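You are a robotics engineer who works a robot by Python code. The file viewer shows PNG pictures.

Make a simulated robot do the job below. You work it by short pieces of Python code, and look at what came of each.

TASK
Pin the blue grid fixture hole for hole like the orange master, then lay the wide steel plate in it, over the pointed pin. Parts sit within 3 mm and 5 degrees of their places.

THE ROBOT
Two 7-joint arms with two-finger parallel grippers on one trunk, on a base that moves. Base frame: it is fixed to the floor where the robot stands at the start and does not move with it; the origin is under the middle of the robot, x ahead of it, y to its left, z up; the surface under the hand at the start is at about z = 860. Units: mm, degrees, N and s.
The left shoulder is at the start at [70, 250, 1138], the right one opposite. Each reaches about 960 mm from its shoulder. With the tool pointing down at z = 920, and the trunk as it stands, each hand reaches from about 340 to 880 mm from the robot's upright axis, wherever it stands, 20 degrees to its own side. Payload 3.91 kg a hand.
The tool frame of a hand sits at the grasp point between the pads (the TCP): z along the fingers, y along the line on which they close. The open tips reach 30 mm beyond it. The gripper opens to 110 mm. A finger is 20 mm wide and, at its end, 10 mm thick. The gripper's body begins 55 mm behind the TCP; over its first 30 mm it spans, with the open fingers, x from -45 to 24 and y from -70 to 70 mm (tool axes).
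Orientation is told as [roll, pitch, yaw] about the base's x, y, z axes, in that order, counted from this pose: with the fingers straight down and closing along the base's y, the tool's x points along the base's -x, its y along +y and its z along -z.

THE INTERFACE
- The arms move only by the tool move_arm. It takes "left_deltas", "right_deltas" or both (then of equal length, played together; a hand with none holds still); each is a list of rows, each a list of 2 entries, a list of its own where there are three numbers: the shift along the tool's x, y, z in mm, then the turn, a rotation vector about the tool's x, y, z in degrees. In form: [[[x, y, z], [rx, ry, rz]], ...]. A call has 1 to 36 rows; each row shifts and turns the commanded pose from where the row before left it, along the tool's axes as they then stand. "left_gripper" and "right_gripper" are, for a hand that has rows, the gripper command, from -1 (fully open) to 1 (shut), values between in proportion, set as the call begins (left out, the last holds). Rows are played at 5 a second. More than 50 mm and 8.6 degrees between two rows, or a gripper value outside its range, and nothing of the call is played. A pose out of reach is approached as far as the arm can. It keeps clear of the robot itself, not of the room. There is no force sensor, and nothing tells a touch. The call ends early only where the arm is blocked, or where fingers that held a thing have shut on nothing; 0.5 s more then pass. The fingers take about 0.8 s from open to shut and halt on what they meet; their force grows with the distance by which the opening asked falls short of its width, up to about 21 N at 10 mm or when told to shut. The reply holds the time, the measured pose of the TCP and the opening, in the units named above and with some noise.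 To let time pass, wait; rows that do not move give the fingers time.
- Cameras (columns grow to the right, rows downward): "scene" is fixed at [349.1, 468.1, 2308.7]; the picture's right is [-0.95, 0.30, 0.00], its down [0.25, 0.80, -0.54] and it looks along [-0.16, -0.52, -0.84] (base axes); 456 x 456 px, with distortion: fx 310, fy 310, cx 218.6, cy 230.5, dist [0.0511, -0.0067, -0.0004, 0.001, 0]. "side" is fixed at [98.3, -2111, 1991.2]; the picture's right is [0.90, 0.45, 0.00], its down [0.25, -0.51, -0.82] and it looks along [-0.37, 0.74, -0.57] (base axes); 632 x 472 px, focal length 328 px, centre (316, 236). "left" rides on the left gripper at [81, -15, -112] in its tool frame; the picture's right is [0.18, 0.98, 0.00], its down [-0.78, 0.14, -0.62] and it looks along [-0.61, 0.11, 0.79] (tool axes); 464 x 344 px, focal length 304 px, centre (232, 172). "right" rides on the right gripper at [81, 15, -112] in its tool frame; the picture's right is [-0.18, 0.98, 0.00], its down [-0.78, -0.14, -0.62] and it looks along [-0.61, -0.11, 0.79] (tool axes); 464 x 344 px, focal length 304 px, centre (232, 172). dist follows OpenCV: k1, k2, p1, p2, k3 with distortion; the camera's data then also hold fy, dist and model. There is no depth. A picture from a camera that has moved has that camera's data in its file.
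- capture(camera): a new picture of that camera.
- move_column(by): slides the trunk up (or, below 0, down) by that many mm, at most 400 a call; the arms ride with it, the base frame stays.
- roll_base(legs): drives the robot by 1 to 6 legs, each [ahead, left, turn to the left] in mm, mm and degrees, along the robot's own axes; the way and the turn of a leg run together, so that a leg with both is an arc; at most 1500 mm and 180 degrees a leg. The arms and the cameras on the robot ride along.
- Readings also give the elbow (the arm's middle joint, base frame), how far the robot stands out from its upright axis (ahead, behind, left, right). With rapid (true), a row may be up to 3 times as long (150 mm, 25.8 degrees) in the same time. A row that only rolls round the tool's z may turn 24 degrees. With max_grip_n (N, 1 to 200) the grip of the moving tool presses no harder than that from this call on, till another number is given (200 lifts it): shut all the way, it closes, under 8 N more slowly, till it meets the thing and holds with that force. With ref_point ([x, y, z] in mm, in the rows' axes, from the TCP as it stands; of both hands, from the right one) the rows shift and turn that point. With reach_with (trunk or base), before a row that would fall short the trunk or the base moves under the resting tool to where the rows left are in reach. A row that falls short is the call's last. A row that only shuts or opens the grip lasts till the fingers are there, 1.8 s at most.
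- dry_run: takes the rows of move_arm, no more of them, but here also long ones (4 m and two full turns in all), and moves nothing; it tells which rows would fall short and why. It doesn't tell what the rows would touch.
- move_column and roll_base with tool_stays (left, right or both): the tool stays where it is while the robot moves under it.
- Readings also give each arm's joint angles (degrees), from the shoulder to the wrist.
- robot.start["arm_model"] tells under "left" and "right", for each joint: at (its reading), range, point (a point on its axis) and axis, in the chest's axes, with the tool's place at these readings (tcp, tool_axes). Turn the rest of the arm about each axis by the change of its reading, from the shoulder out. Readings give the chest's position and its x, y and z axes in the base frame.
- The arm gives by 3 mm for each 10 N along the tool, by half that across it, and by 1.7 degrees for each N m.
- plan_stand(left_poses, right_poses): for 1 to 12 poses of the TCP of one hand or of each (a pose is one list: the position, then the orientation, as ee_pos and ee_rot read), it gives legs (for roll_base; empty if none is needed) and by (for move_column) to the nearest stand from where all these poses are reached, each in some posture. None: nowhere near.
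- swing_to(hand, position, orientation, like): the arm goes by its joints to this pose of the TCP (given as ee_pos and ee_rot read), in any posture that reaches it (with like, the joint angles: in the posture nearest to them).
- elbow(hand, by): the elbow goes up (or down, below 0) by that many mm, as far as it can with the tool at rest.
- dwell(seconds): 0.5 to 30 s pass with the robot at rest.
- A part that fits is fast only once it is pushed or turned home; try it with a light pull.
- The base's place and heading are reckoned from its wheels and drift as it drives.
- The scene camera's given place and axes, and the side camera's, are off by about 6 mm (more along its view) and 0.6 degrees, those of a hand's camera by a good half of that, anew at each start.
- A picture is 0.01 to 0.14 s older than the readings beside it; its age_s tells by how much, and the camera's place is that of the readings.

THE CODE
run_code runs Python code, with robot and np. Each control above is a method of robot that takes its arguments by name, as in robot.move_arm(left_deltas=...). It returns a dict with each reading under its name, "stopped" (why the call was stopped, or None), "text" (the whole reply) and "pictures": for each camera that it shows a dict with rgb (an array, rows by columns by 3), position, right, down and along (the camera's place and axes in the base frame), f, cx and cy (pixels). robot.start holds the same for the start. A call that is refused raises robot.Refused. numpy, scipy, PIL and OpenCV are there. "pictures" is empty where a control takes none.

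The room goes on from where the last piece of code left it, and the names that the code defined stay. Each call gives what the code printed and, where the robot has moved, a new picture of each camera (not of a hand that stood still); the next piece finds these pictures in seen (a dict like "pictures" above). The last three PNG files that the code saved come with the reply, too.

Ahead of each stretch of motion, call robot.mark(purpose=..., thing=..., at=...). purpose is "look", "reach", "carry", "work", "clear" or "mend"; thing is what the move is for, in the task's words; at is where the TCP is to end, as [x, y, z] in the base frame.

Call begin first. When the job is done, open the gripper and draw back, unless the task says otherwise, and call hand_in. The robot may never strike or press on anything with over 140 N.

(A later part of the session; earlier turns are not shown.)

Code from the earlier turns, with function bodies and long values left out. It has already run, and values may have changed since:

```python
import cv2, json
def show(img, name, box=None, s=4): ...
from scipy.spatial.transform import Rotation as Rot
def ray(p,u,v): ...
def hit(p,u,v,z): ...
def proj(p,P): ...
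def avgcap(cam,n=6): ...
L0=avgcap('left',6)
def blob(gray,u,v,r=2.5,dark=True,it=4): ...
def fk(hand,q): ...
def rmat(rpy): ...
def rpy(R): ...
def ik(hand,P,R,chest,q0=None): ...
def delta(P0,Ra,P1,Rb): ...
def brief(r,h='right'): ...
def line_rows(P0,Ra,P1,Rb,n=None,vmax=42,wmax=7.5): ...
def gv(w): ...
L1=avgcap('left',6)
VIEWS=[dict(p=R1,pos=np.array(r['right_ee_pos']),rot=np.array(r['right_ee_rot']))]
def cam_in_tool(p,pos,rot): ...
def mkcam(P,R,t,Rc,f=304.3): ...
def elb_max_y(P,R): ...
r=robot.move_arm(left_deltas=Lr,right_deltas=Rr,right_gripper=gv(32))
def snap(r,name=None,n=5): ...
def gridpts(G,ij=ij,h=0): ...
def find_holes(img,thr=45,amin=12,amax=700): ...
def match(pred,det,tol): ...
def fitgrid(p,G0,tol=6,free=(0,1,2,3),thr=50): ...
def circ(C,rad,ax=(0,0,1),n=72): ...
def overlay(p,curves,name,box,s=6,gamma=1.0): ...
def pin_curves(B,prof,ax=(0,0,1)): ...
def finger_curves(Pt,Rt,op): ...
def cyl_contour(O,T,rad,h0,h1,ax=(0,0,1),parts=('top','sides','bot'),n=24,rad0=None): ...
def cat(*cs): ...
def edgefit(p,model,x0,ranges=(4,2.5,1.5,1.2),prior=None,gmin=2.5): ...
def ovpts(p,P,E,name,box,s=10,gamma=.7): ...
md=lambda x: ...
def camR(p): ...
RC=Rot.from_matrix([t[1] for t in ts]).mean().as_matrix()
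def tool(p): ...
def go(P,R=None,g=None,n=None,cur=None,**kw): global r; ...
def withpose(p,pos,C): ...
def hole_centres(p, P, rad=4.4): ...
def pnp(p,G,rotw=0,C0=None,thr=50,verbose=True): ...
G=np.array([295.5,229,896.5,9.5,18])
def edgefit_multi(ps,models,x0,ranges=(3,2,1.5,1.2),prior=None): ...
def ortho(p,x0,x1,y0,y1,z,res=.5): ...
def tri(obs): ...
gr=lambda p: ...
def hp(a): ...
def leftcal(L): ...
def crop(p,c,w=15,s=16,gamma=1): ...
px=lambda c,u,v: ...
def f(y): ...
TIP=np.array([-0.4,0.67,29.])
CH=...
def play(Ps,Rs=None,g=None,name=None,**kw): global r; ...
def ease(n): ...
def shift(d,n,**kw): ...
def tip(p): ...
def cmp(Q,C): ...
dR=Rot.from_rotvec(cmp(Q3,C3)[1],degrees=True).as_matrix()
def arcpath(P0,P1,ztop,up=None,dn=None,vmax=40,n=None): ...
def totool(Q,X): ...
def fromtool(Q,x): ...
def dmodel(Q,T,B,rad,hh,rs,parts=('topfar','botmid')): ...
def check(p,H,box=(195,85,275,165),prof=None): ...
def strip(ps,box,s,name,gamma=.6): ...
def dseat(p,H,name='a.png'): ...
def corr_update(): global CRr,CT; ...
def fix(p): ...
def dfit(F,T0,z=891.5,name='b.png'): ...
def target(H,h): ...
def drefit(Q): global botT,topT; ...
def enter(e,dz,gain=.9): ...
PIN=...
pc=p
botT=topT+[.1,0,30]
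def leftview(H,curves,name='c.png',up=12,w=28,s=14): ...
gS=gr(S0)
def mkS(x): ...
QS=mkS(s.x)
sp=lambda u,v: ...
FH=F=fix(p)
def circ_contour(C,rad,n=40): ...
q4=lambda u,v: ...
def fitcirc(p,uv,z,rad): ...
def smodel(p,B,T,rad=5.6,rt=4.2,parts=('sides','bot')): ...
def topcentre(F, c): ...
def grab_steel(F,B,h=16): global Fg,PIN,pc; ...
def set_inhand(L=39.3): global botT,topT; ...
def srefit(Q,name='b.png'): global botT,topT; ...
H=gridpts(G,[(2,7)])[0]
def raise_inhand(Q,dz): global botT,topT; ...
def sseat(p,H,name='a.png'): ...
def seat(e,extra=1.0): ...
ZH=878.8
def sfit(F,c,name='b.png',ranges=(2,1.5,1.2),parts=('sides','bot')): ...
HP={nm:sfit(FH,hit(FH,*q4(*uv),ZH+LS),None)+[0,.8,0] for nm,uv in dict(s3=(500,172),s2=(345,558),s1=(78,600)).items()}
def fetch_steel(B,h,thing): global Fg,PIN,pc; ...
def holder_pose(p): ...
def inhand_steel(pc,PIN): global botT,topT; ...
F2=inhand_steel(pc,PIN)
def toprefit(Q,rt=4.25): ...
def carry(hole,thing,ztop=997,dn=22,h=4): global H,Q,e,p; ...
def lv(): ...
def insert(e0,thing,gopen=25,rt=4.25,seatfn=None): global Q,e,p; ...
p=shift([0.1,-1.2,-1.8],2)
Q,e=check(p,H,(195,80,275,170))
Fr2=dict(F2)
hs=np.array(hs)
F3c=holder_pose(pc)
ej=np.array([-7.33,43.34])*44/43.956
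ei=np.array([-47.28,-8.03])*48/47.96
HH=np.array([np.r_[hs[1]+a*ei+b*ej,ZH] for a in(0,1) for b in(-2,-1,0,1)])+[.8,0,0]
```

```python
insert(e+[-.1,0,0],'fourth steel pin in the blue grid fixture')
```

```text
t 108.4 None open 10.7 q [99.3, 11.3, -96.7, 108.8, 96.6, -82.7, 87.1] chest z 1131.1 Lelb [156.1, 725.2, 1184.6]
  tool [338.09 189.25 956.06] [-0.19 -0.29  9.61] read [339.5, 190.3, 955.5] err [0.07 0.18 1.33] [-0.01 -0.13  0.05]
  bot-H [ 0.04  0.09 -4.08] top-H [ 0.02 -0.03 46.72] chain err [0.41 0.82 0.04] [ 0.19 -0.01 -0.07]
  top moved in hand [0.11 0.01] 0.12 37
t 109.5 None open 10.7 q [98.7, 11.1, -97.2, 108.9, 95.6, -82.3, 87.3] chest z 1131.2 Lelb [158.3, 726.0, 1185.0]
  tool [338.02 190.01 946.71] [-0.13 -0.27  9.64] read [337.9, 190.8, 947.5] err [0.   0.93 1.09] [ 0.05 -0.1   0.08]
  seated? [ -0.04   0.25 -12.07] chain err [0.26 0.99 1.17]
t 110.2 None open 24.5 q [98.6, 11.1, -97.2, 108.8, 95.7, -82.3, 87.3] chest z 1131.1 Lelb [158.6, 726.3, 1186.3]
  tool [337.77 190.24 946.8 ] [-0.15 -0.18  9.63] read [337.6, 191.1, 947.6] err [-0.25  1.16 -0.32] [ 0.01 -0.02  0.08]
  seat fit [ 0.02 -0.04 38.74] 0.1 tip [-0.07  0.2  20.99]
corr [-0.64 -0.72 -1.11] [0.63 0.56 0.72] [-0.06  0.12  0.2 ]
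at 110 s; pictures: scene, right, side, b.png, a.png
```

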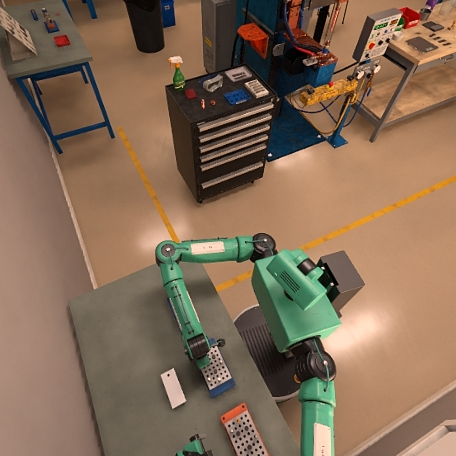

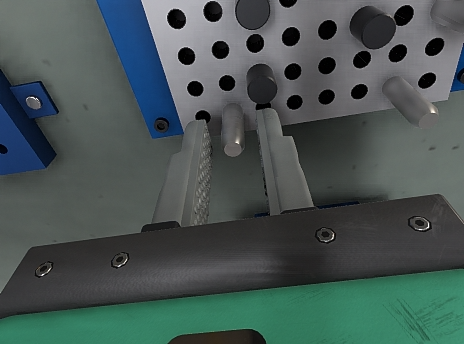

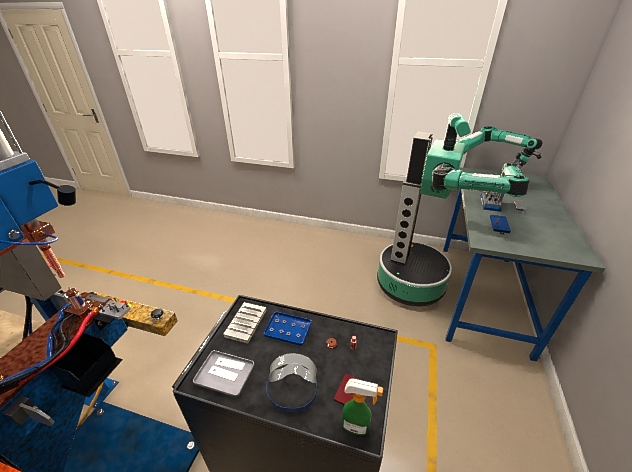

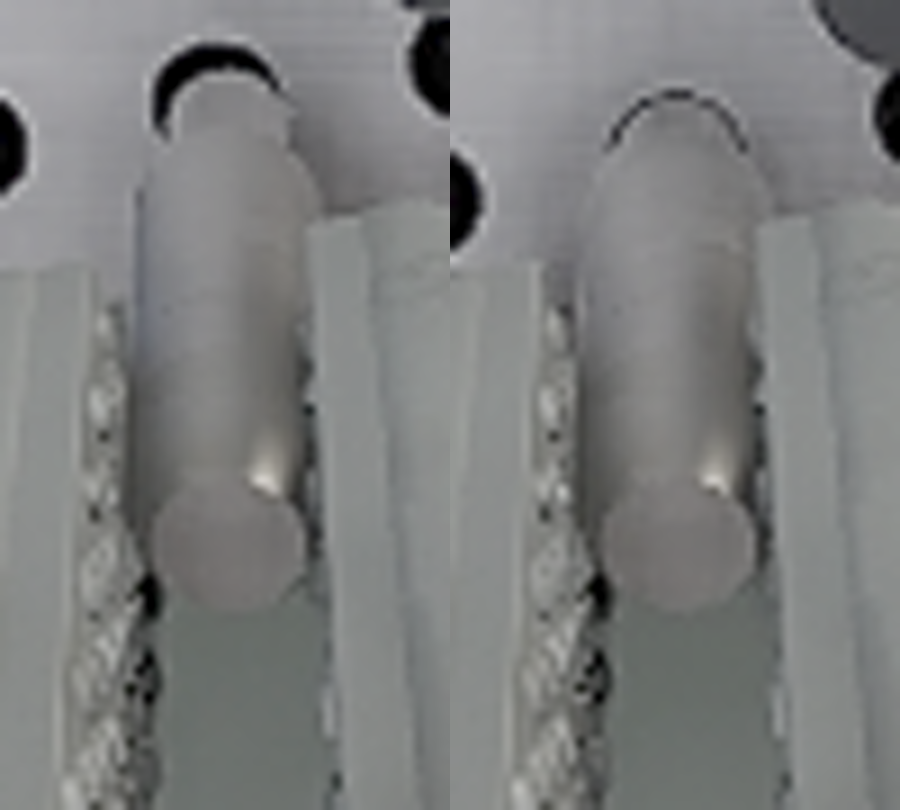

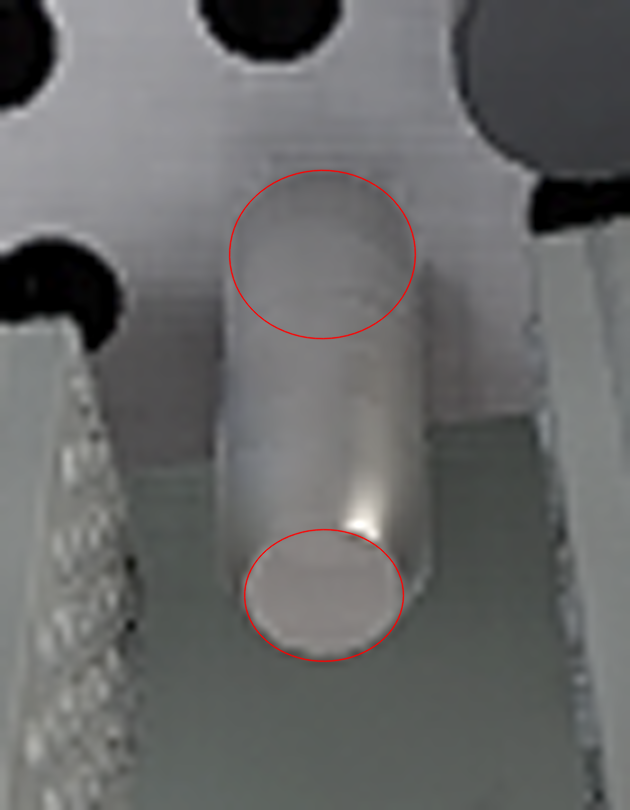

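```python
Bb=HH[5].copy(); FHc=holder_pose(VIEWS[[i for i,v in enumerate(VIEWS) if v['p']['rgb'] is FH['rgb']][0]]['p'])
def bmodel(F,B,ax,rad,hb,parts=('sides','bot','topnear')): return cyl_contour(F['position'],B+np.array(ax)*hb,rad,0,hb,ax,parts=parts)
y,inf=edgefit(FHc,lambda y:bmodel(FHc,Bb+[y[0],y[1],0],(0,0,1),y[2],y[3]),[0,0,6,16],ranges=(3,2,1.5,1.2)); print(y,inf['mad'])
Bb=Bb+[y[0],y[1],0]
overlay(FHc,pin_curves(Bb,[(0,6),(15.5,6),(15.5,4),(30,4),(44,1)]),'a.png',(25,15,100,75),13)
```

```text
holder holes 1
[ 0.52 -0.35  6.01 15.92] 0.09284136353079397
at 110 s; pictures: a.png
```

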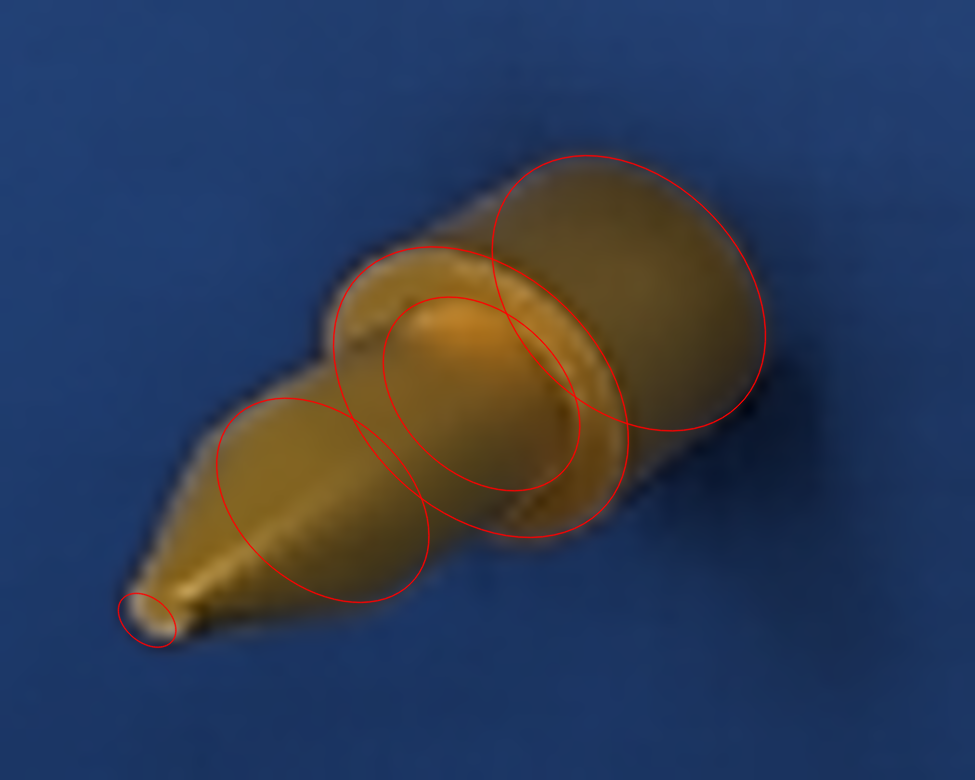

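```python
tgt=Bb+[0,.3,4.2]-CH['R']@TIP-[.2,0,.3]
robot.mark(purpose='reach',thing='pointed pin in the holder',at=tgt.tolist())
p=play(arcpath(CH['P'],tgt,990,up=973,dn=962)); Fg=holder_pose(p)
mm=lambda y:bmodel(Fg,Bb+[y[0],y[1],0],(0,0,1),6,16)
y,inf=edgefit(Fg,mm,[0,0],ranges=(4,3,2,1.5,1.2)); PIN=Bb+[y[0],y[1],0]; t=totool(Fg,PIN+[0,0,10])-TIP; print(y,inf['mad'],'pin from tip',t,'h',tip(Fg)[2]-ZH)
ovpts(Fg,mm(y)[0],inf['E'],'b.png',(195,95,270,190),7)
assert abs(t[0])<3.5 and abs(t[1])<2.5 and inf['mad']<.3 and 2<tip(Fg)[2]-ZH<8
lat=CH['R']@[0,t[1]*.7,0] if abs(t[1])>.7 else np.zeros(3)
pc=play([CH['P']+lat]*(3 if lat.any() else 1),g=1); strip([Fg,pc],(195,95,270,190),7,'c.png')
```

```text
t 114.2 None open 24.5 q [96.0, 51.6, -101.2, 127.6, 88.3, -82.6, 66.3] chest z 1130.3 Lelb [157.4, 727.4, 1184.6]
  tool [341.61 -71.16 915.2 ] [-0.14 -0.26  9.6 ] read [342.1, -69.2, 914.1] err [1.12 0.05 3.5 ] [ 0.04 -0.09  0.05]
holder pose 5 [ 0.19 -0.22  0.12 -0.02 -0.01  0.08] [ 0.05  0.    0.09 -0.05 -0.03 -0.   -0.02  0.03 -0.07  0.02]
[-0.56  0.33] 0.0996617238859279 pin from tip [ 1.14  0.63 -3.49] h 6.520081510883415
t 114.8 None open 10.6 q [95.9, 51.6, -101.2, 127.6, 88.3, -82.6, 66.3] chest z 1130.3 Lelb [157.4, 727.4, 1184.6]
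  tool [342.03 -71.04 913.69] [-0.14 -0.11  9.65] read [342.1, -69.5, 913.7] err [1.54 0.16 1.99] [0.01 0.06 0.09]
at 115 s; pictures: scene, right, side, b.png, c.png
```

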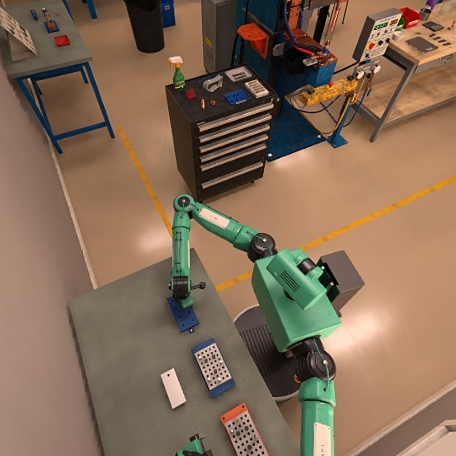

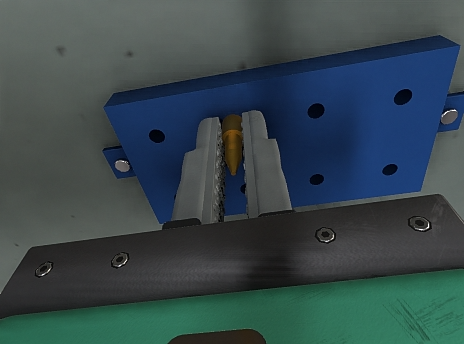

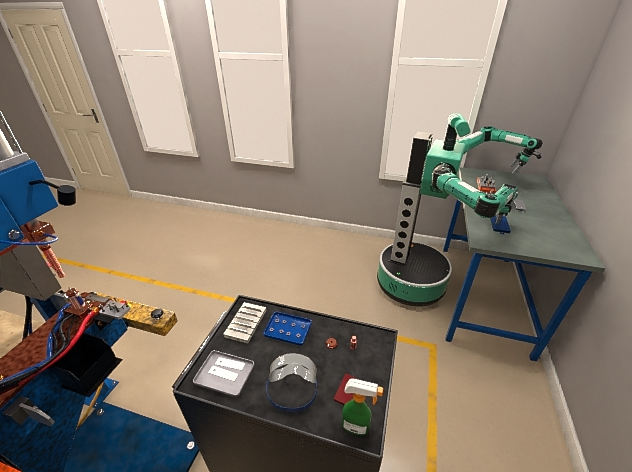

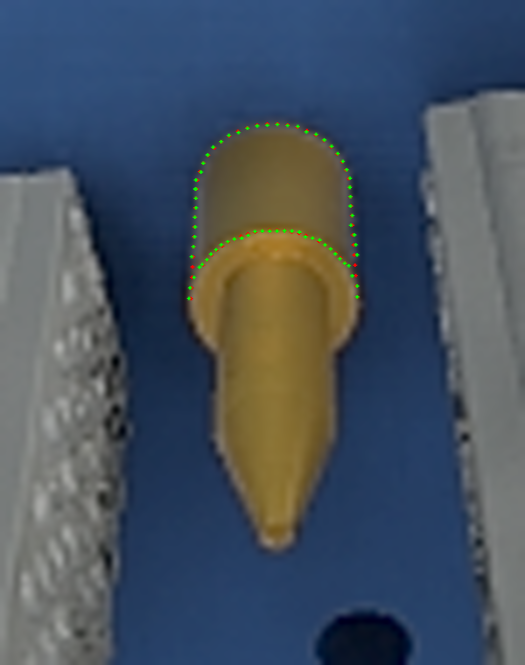

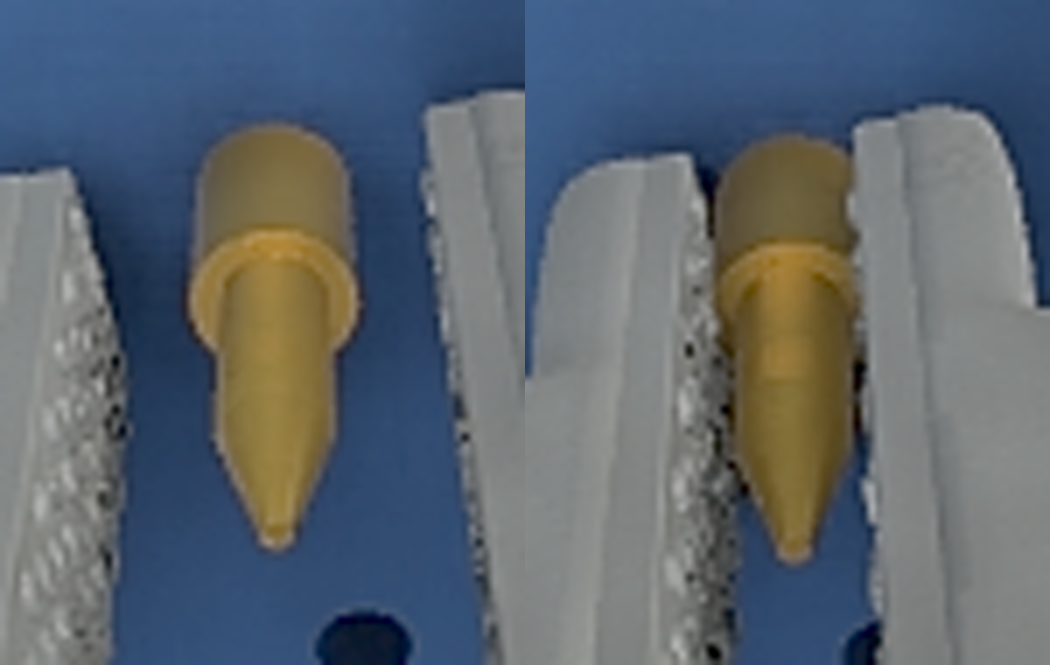

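```python
F5=holder_pose(pc); O=F5['position']
def mm(y):
    t,b=PIN+[y[0],y[1],43],PIN+[y[2],y[3],0]; ax=(t-b)/np.linalg.norm(t-b)
    return cat(cyl_contour(O,t,1.1,0,0,ax,parts=('topfar',)),cyl_contour(O,b,6.0,0,0,ax,parts=('botmid',),n=40),cyl_contour(O,b+16*ax,6.0,0,0,ax,parts=('botmid',),n=40),cyl_contour(O,b+31*ax,4.,0,3,ax,parts=('sides',)))
y,inf=edgefit(F5,mm,[0,0,0,0],ranges=(3,2,1.5,1.2,1.)); print(y,inf['mad']); ovpts(F5,mm(y)[0],inf['E'],'b.png',(205,100,265,190),7)
topT=totool(F5,PIN+[y[0],y[1],43]); sh=totool(F5,PIN+[y[2],y[3],0]); botT=sh+(sh-topT)*12/43; print(topT,sh,botT); botT[1]=.5*botT[1]+.25
assert np.hypot(*(topT-sh)[:2])<1.5
RTOP=1.1; ERR=np.array([0.35,0.8,0.])
carry((2,0),'pointed pin to its hole in the blue grid fixture',ztop=975,dn=14,h=3.5)
```

```text
holder pose 5 [-0.64 -0.4   0.85  0.02 -0.03  0.03] [-0.01 -0.01  0.08  0.03 -0.    0.01 -0.02 -0.04 -0.04  0.02]
[ 0.16 -0.53  0.08 -0.42] 0.0764359491781379
[ 0.08  0.79 -8.24] [ 0.33  0.85 34.76] [ 0.39  0.87 46.76]
t 118.5 None open 10.6 q [99.1, 14.1, -97.2, 116.2, 95.3, -82.0, 91.7] chest z 1131.2 Lelb [158.6, 725.9, 1186.0]
  tool [305.86 167.72 947.49] [-0.15 -0.18  9.55] read [305.9, 168.6, 946.8] err [-0.04  2.17  0.73] [ 0.02 -0.01 -0.01]
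  bot-H [-0.33 -0.44  3.79] top-H [-0.37 -0.41 58.79] chain err [-0.03  0.29  0.29] [ 0.25 -0.15 -0.06]
at 119 s; pictures: scene, right, side, b.png, a.png
```

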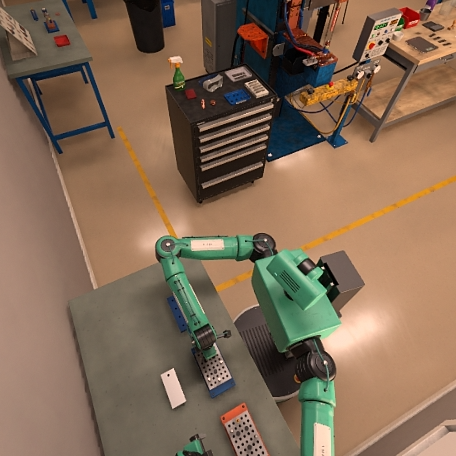

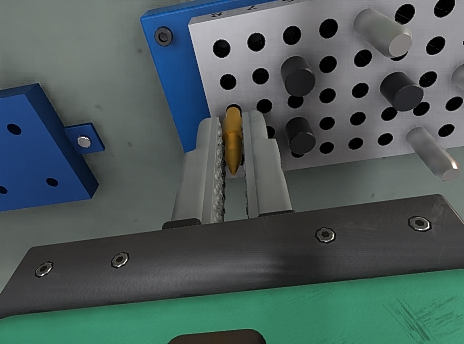

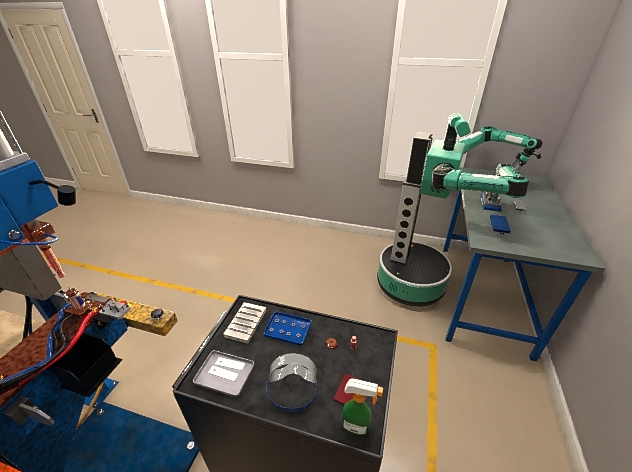

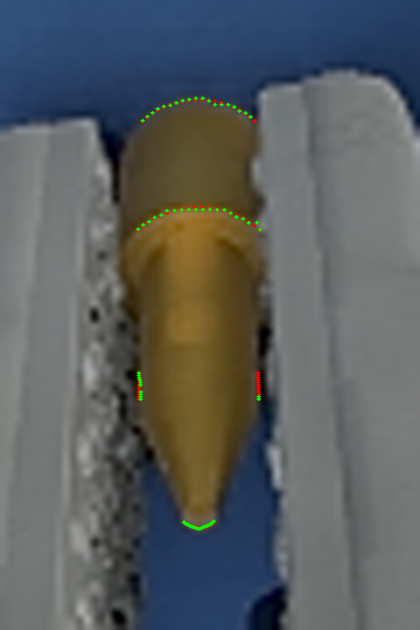

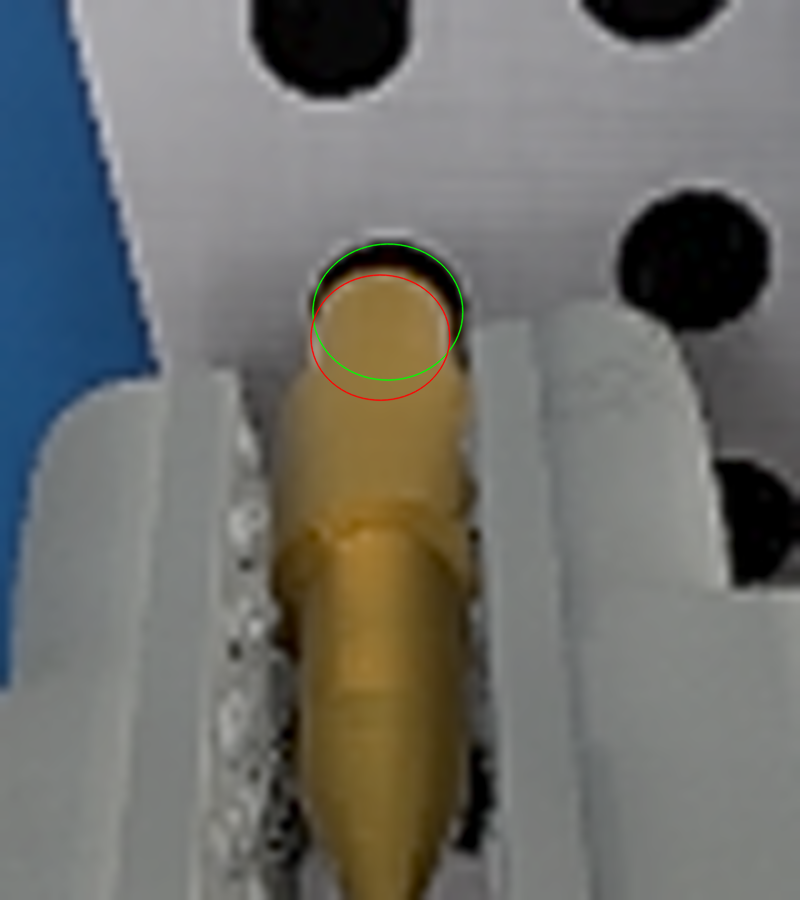

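```python
def bseat(p,H,name='a.png'):
    Q=pnp(p,G,rotw=3,C0=dR@CH['R']@RC,verbose=False); VIEWS[-1]['Q']=Q
    y,inf=edgefit(Q,lambda y:bmodel(Q,H+[y[0],y[1],0],(0,0,1),6,16),[0,0],ranges=(3,2,1.5,1.2)); print('  seat fit',y,round(inf['mad'],2),'tip',tip(Q)-H)
    c=proj(Q,H+[0,0,20])[0].astype(int); overlay(Q,pin_curves(H,[(0,6),(16,6),(43,1.1)]),name,(c[0]-35,max(0,c[1]-45),c[0]+35,c[1]+45),9,.7); return Q
pb=p; p=enter(e,e[2]+4,.7); Q,e=check(p,H,(195,90,275,185)); strip([pb,p],(208,95,258,185),9,'b.png')
sl=cv2.phaseCorrelate(gr(pb)[120:182,226:242].astype(float),gr(p)[120:182,226:242].astype(float))[0]; T=fromtool(Q,topT)
y,inf=edgefit(Q,lambda y:cyl_contour(Q['position'],T+[y[0],y[1],0],1.1,0,0,parts=('topfar',)),[0,0],ranges=(3,2,1.5)); print(sl,y)
assert e[2]<-2 and np.hypot(*y)<.7
e=seat(e,1.2); assert e[2]<-10.5
robot.mark(purpose='clear',thing='pointed pin in the blue grid fixture',at=(CH['P']+[0,0,2]).tolist())
p=play([CH['P']+[0,0,.5],CH['P']+[0,0,1.5]],g=gv(24)); Q=bseat(p,H); corr_update()
```

```text
t 119.6 None open 10.6 q [98.4, 14.1, -97.7, 116.3, 94.3, -81.5, 91.8] chest z 1131.2 Lelb [158.6, 725.9, 1186.0]
  tool [306.87 166.53 939.62] [-0.08 -0.35  9.64] read [305.3, 167.0, 940.2] err [0.75 0.67 0.65] [ 0.11 -0.17  0.08]
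  bot-H [-0.14 -0.32 -4.16] top-H [-0.24 -0.36 50.84] chain err [-0.09  0.08  0.13] [ 0.34 -0.21 -0.06]
(0.5637723694283476, 0.9026715579064479) [-0.13  0.04]
t 120.6 None open 10.6 q [97.7, 13.9, -98.4, 116.0, 93.5, -81.1, 91.7] chest z 1131.3 Lelb [158.6, 725.9, 1186.0]
  tool [307.09 167.04 931.67] [-0.14 -0.1   9.5 ] read [307.6, 167.2, 931.7] err [0.96 1.18 1.74] [ 0.01  0.07 -0.06]
  seated? [  0.27  -0.22 -12.12] chain err [0.38 0.21 1.2 ]
t 121.7 None open 23.7 q [97.7, 13.9, -98.3, 115.9, 93.6, -81.3, 91.6] chest z 1131.2 Lelb [158.6, 725.9, 1186.0]
  tool [307.45 167.26 933.49] [-0.19  0.04  9.68] read [308.1, 167.3, 931.9] err [1.33 1.4  2.06] [-0.06  0.2   0.12]
  seat fit [ 0.19 -0.16] 0.11 tip [ 1.86 -0.02  5.69]
corr [-0.64 -0.79 -1.13] [0.62 0.61 0.73] [-0.07  0.11  0.2 ]
at 122 s; pictures: scene, right, side, b.png, a.png
```

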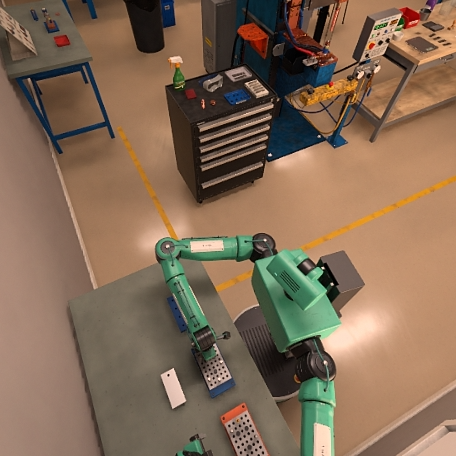

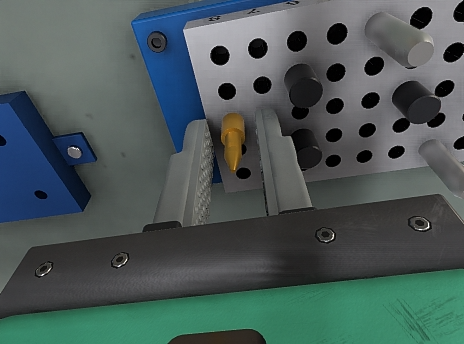

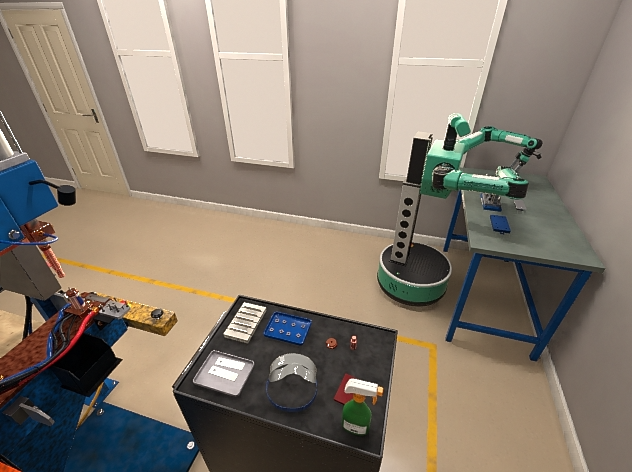

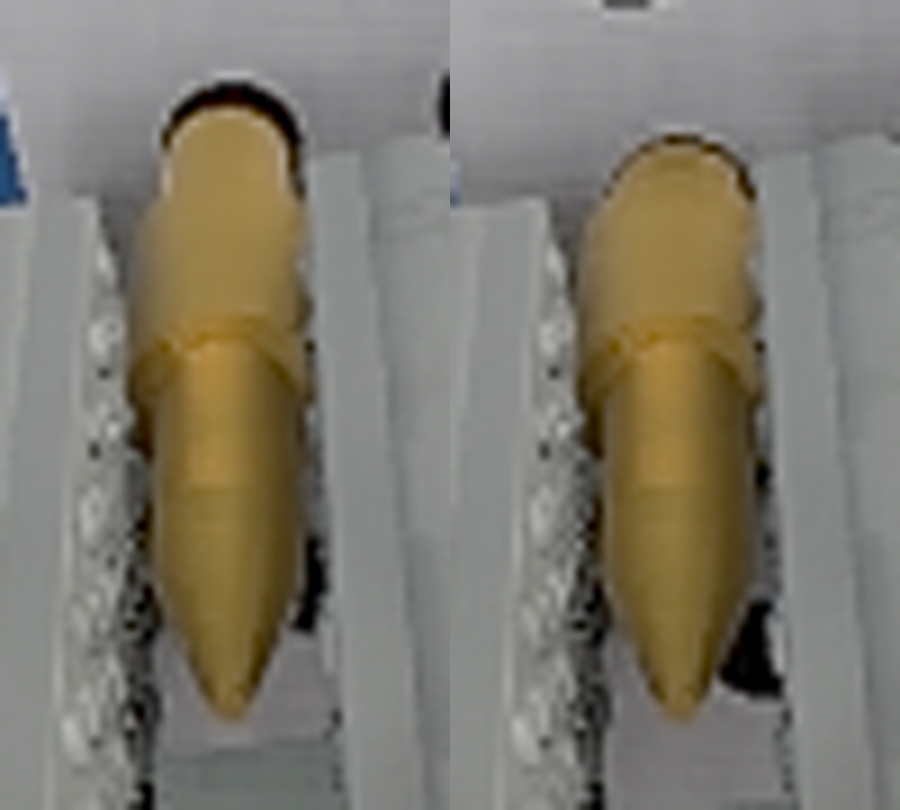

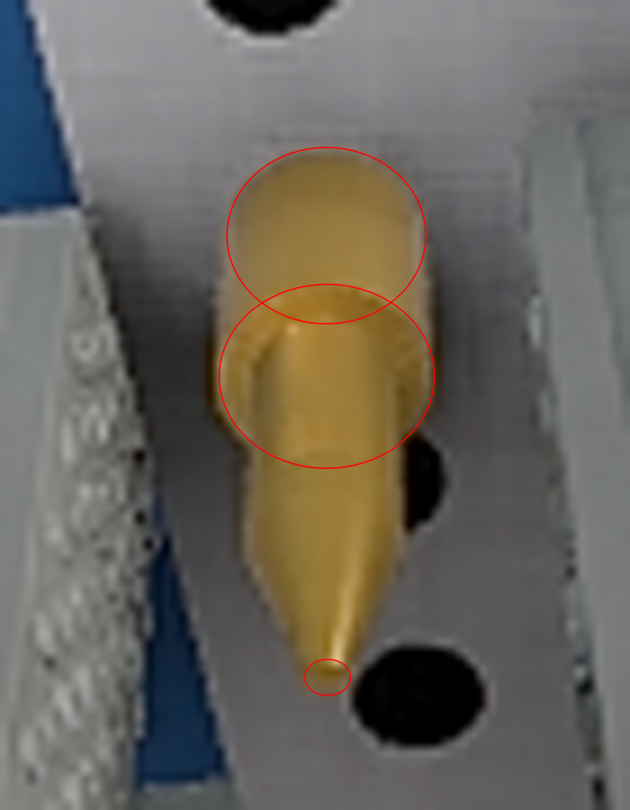

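```python
s6=lambda u,v:(100+u/6-.5,270+v/6-.5)
La=withpose(L0,L0['position']+[-5,0,3.4],camR(L0)); Lb=withpose(L1,L1['position']+[2,.7,3.4],camR(L1))
print(tri([(QS,*s6(364,632)),(La,18,19)]),tri([(QS,*s6(436,833)),(La,142.5,21),(Lb,38,92)]),tri([(QS,*s6(520,784)),(Lb,19,43)]))
hu=blob(gS,*s6(411,631),2)
for z in (885,890):
    c=np.array([hit(QS,*s6(*uv),z) for uv in [(364,632),(441,588),(520,784),(436,833)]]); print(c,c.mean(0),hit(QS,*hu,z))
show(FH['rgb'],'a.png',(400,160,464,220),12)
show(VIEWS[[i for i,v in enumerate(VIEWS) if abs(v['pos'][2]-963)<.01][0]]['p']['rgb'],'b.png',(210,175,410,235),6)
```

```text
(array([512.66, 196.68, 881.61]), [0.42, 0.42]) (array([492.64, 329.78, 878.47]), [1.78, 2.4, 4.16]) (array([435.18, 320.24, 877.11]), [3.81, 3.81])
[[512.62 197.53 885.  ]
 [455.64 186.55 885.  ]
 [431.43 319.08 885.  ]
 [490.66 329.21 885.  ]] [472.59 258.09 885.  ] [481.79 207.29 885.  ]
[[511.99 198.5  890.  ]
 [455.22 187.57 890.  ]
 [431.09 319.63 890.  ]
 [490.12 329.73 890.  ]] [472.1  258.86 890.  ] [481.27 208.24 890.  ]
at 122 s; pictures: a.png, b.png
```

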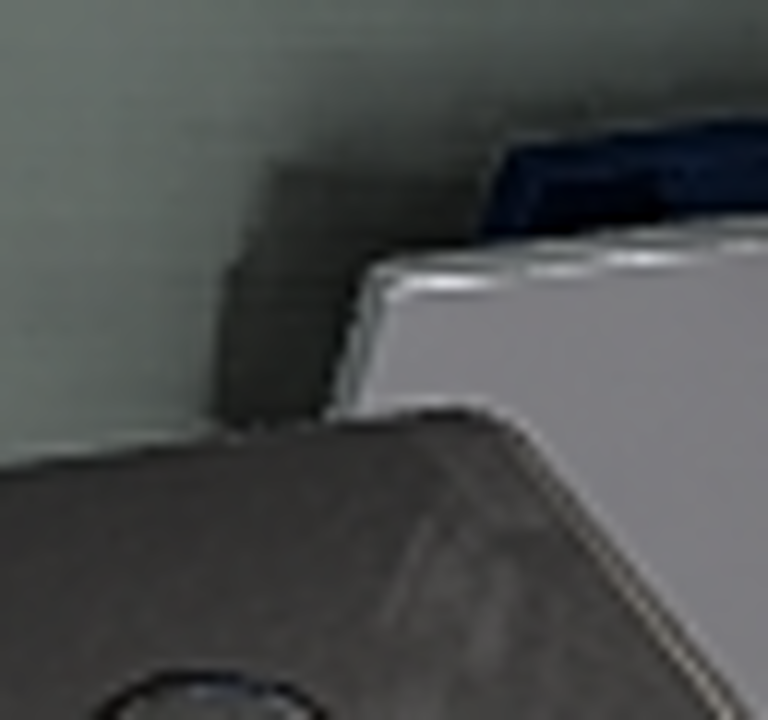

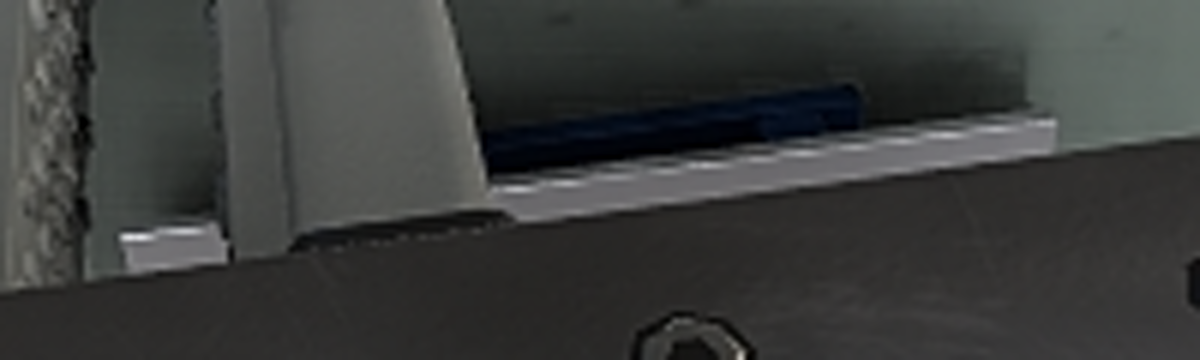

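```python
PC=np.array([473.0,257.6,882]); th=np.radians(9.9); EJ=np.array([-np.sin(th),np.cos(th),0])
Pa=CH['P']+[0,0,46]; tgt=PC-EJ*20+[0,0,42+29]
Ps=arcpath(Pa,tgt,992,n=17); ss=ease(17)*.6+.4*np.arange(1,18)/17
Rs=[Rot.from_euler('z',90.3*k,degrees=True).as_matrix()@CH['R'] for k in ss]
Rend=rmat([0,0,99.85]); fixr=Rot.from_matrix(Rend@Rs[-1].T).as_rotvec(); Rs=[Rot.from_rotvec(fixr*k).as_matrix()@R for k,R in zip(ss,Rs)]
A=[CH['P'],Pa]+Ps;B_=[CH['R']]*2+Rs
print(robot.dry_run(right_deltas=[delta(A[k],B_[k],A[k+1],B_[k+1]) for k in range(len(A)-1)])['text'])
robot.mark(purpose='clear',thing='pointed pin in the blue grid fixture',at=Pa.tolist())
rows=[delta(CH['P'],CH['R'],CH['P']+[0,0,dz],CH['R']) for dz in (8,14,14,10)]
r=robot.move_arm(right_deltas=rows); assert not r['stopped']; CH['P']=Pa
robot.mark(purpose='reach',thing='wide steel plate',at=(PC+[0,0,20]).tolist())
p=play(Ps,Rs,g=gv(78)); FP=fix(p); print(tip(FP))
show(p['rgb'],'a.png',(100,0,370,220),4.5)
S2=avgcap('scene',6); show(S2['rgb'],'b.png',(180,325,280,456),8)
```

```text
every row is in reach
t 126.7 None open 77.7 q [93.3, 2.6, -93.5, 78.6, 93.7, -87.3, -24.0] chest z 1140.0 Lelb [154.6, 728.1, 1190.5]
  tool [478.4  237.71 954.16] [ 0.22  0.2  99.9 ] read [477.8, 239.6, 953.8] err [ 1.97 -0.19  1.16] [-0.24  0.18  0.05]
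[476.55 237.24 924.13]
at 127 s; pictures: scene, right, side, a.png, b.png
```

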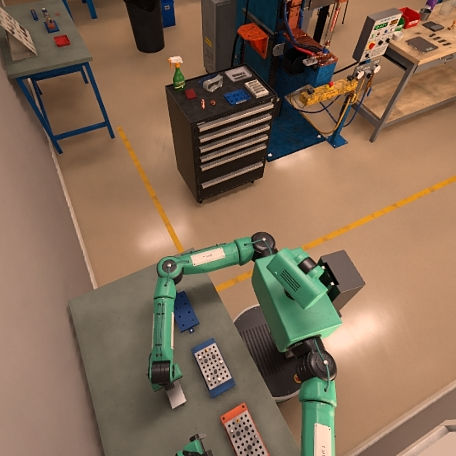

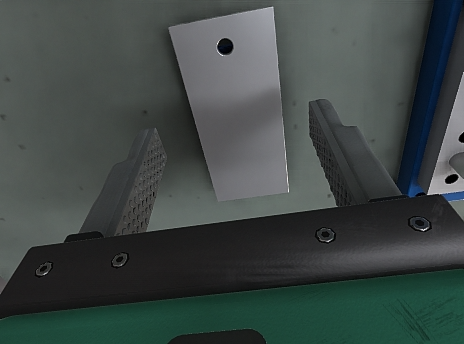

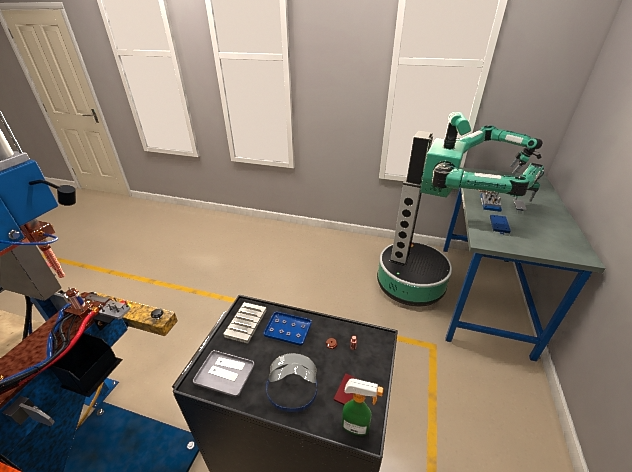

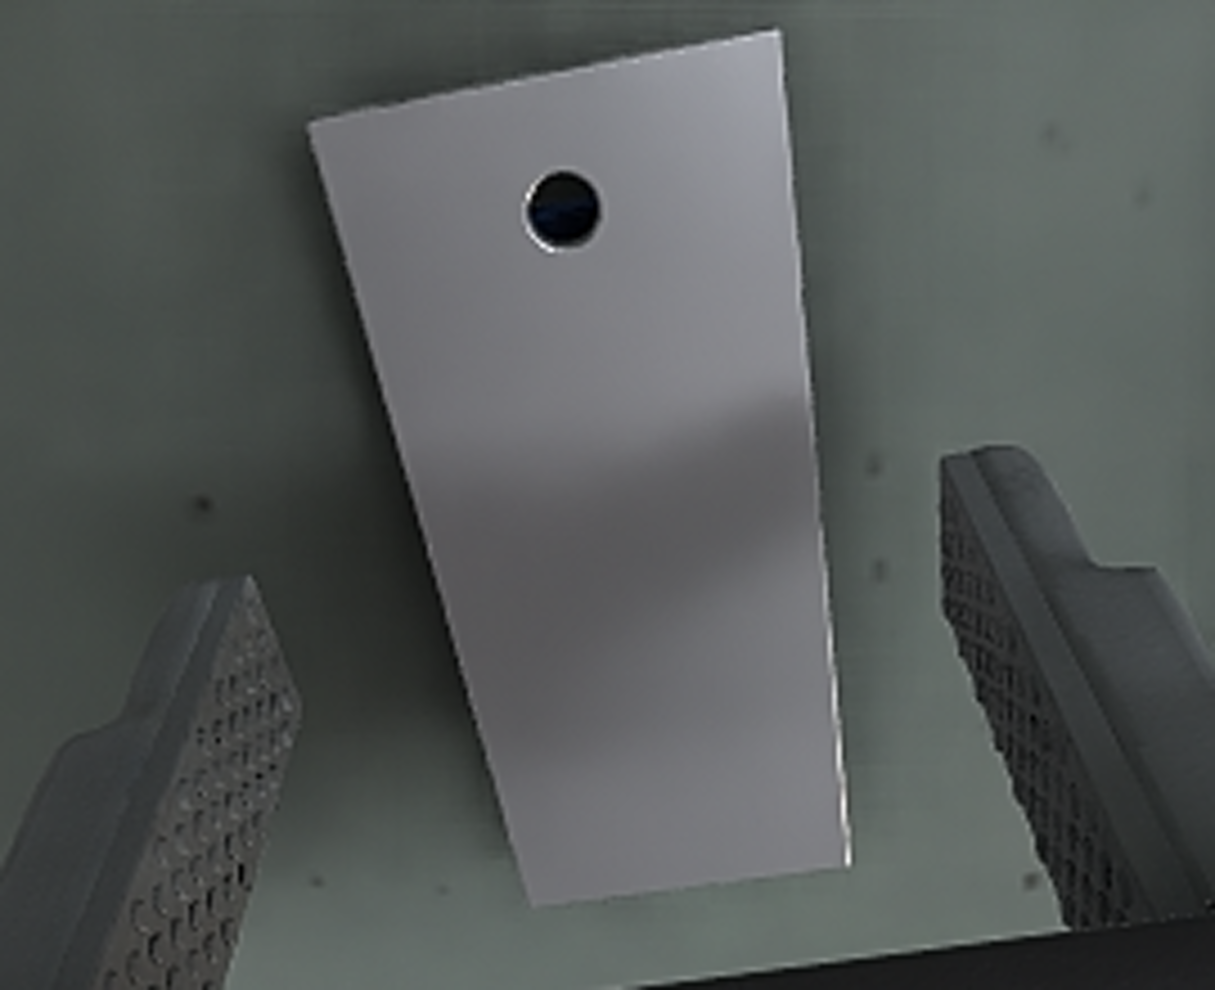

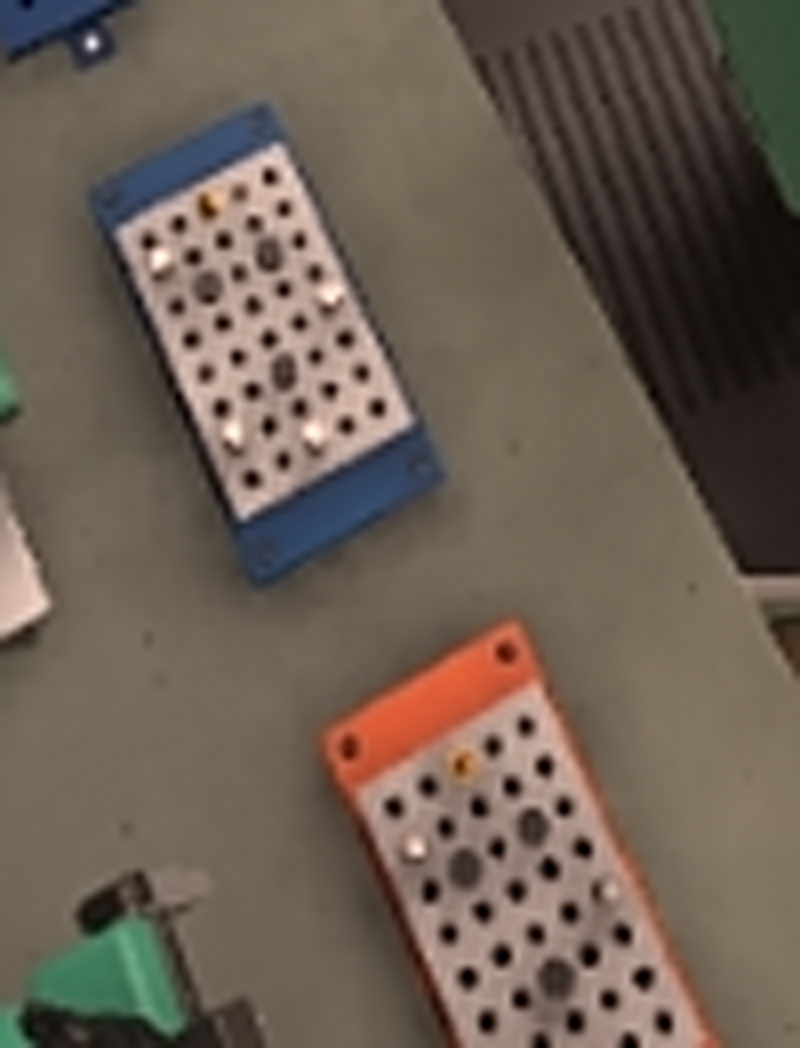

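```python
Qv=VIEWS[[i for i,v in enumerate(VIEWS) if abs(v['pos'][2]-963)<.01][0]]['Q']
print('corner',tri([(Qv,210+122/6-.5,175+236/6-.5),(FHc,400+378/12-.5,160+280/12-.5)]))
def seg(a,b,n): 
    t=np.linspace(.04,.96,n)[:,None]; return a+(b-a)*t,np.tile((b-a)/np.linalg.norm(b-a),(n,1))
def plate_model(c,Rp,W,L,hj,hi,hr,parts='abcdh',jr=None):
    # Rp columns: across (i), along (j), up
    X=lambda i,j:np.array(c)+Rp@[i,j,0]; j0,j1=(-L/2,L/2) if jr is None else jr; o=[]
    if 'a' in parts:o.append(seg(X(W/2,j0),X(W/2,j1),30))
    if 'b' in parts:o.append(seg(X(-W/2,j0),X(-W/2,j1),30))
    if 'c' in parts:o.append(seg(X(W/2,-L/2),X(-W/2,-L/2),20))
    if 'd' in parts:o.append(seg(X(W/2,L/2),X(-W/2,L/2),20))
    if 'h' in parts:
        P,T=circ_contour([0,0,0],hr); o.append((X(hi,hj)+P@Rp.T,T@Rp.T))
    return cat(*o)
Rz=lambda a:Rot.from_euler('z',a,degrees=True).as_matrix()
for z in (880,882,884):
    c=np.array([hit(FP,100+u/4.5-.4,v/4.5-.4,z) for u,v in [(307,123),(779,30),(852,865),(532,907)]]); c0=c.mean(0); dj=c[2]+c[3]-c[0]-c[1]
    mm=lambda y:plate_model([y[0],y[1],z],Rz(y[2]),*y[3:])
    y,inf=edgefit(FP,mm,[c0[0],c0[1],np.degrees(np.arctan2(-dj[0],dj[1])),np.linalg.norm(c[0]-c[1]),np.linalg.norm(dj)/2,-51.5,0,4.7],ranges=(3,2,1.5,1.2)); print(z,y,inf['mad'])
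for z in (880,882,884):
    a,b=hit(Qv,210+122/6-.5,175+236/6-.5,z),hit(Qv,210+1056/6-.5,175+121/6-.5,z); print(z,a,b,np.linalg.norm(a-b))
show(FP['rgb'],'a.png',(208,30,243,62),20)
```

```text
corner (array([457.08, 187.38, 880.81]), [0.32, 0.32])
880 [471.92 258.25   9.72  59.51 137.3  -52.31  -0.06   4.71] 0.10403597854476787
882 [471.98 257.14   9.72  58.87 135.82 -51.75  -0.06   4.66] 0.10403566486241148
884 [472.04 256.02   9.72  58.22 134.33 -51.19  -0.07   4.61] 0.10403519026097398
880 [458.38 187.4  880.  ] [436.29 322.27 880.  ] 136.66479170757674
882 [456.3  187.45 882.  ] [434.43 320.93 882.  ] 135.25785178252136
884 [454.22 187.49 884.  ] [432.58 319.58 884.  ] 133.85091185746586
at 127 s; pictures: a.png
```

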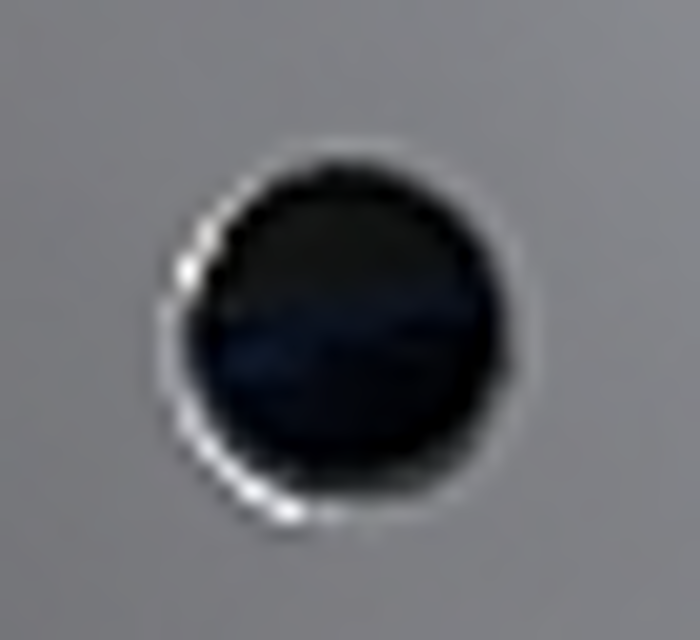

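```python
PW,PLn,PHJ,PHR=58.75,135.5,-51.65,4.65; ZP=882.4
PC=np.array([471.99,256.92,ZP]); Rp=Rz(9.72)
d=PC+Rp@[0,-.5,0]+[0,0,-9]-tip(FP); print(d)
sx=np.minimum(1,np.arange(1,9)/6); sx=sx*sx*(3-2*sx)
p=play([CH['P']+d*[a,a,b] for a,b in zip(sx,ease(8))]); Fg=fix(p)
def pfit(F,c0,a0,name='a.png',ranges=(6,4,3,2,1.5,1.2)):
    mm=lambda y:plate_model(y[:3],Rz(y[3]),PW,PLn,PHJ,0,PHR,'abh',(-55,-15))
    y,inf=edgefit(F,mm,list(c0)+[a0],ranges=ranges); print('plate',y,round(inf['mad'],2),inf['n']); ovpts(F,mm(y)[0],inf['E'],name,(110,0,360,230),4); return y
y=pfit(Fg,PC,9.72); print('centre from tip',totool(Fg,y[:3])-TIP,'tool yaw',rpy(tool(Fg)[1]))
```

```text
[ -4.48  19.18 -50.73]
t 128.5 None open 77.7 q [89.1, -0.3, -95.5, 76.5, 90.2, -84.4, -22.9] chest z 1139.8 Lelb [157.8, 727.8, 1191.5]
  tool [472.22 259.37 903.53] [ 0.21  0.23 99.84] read [470.6, 259.3, 903.6] err [0.26 2.29 1.26] [-0.26  0.16 -0.01]
plate [472.44 258.96 882.22   9.49] 0.15 100
centre from tip [ 0.3  -1.99 -8.73] tool yaw [ 0.4   0.12 99.75]
at 129 s; pictures: scene, right, side, a.png
```

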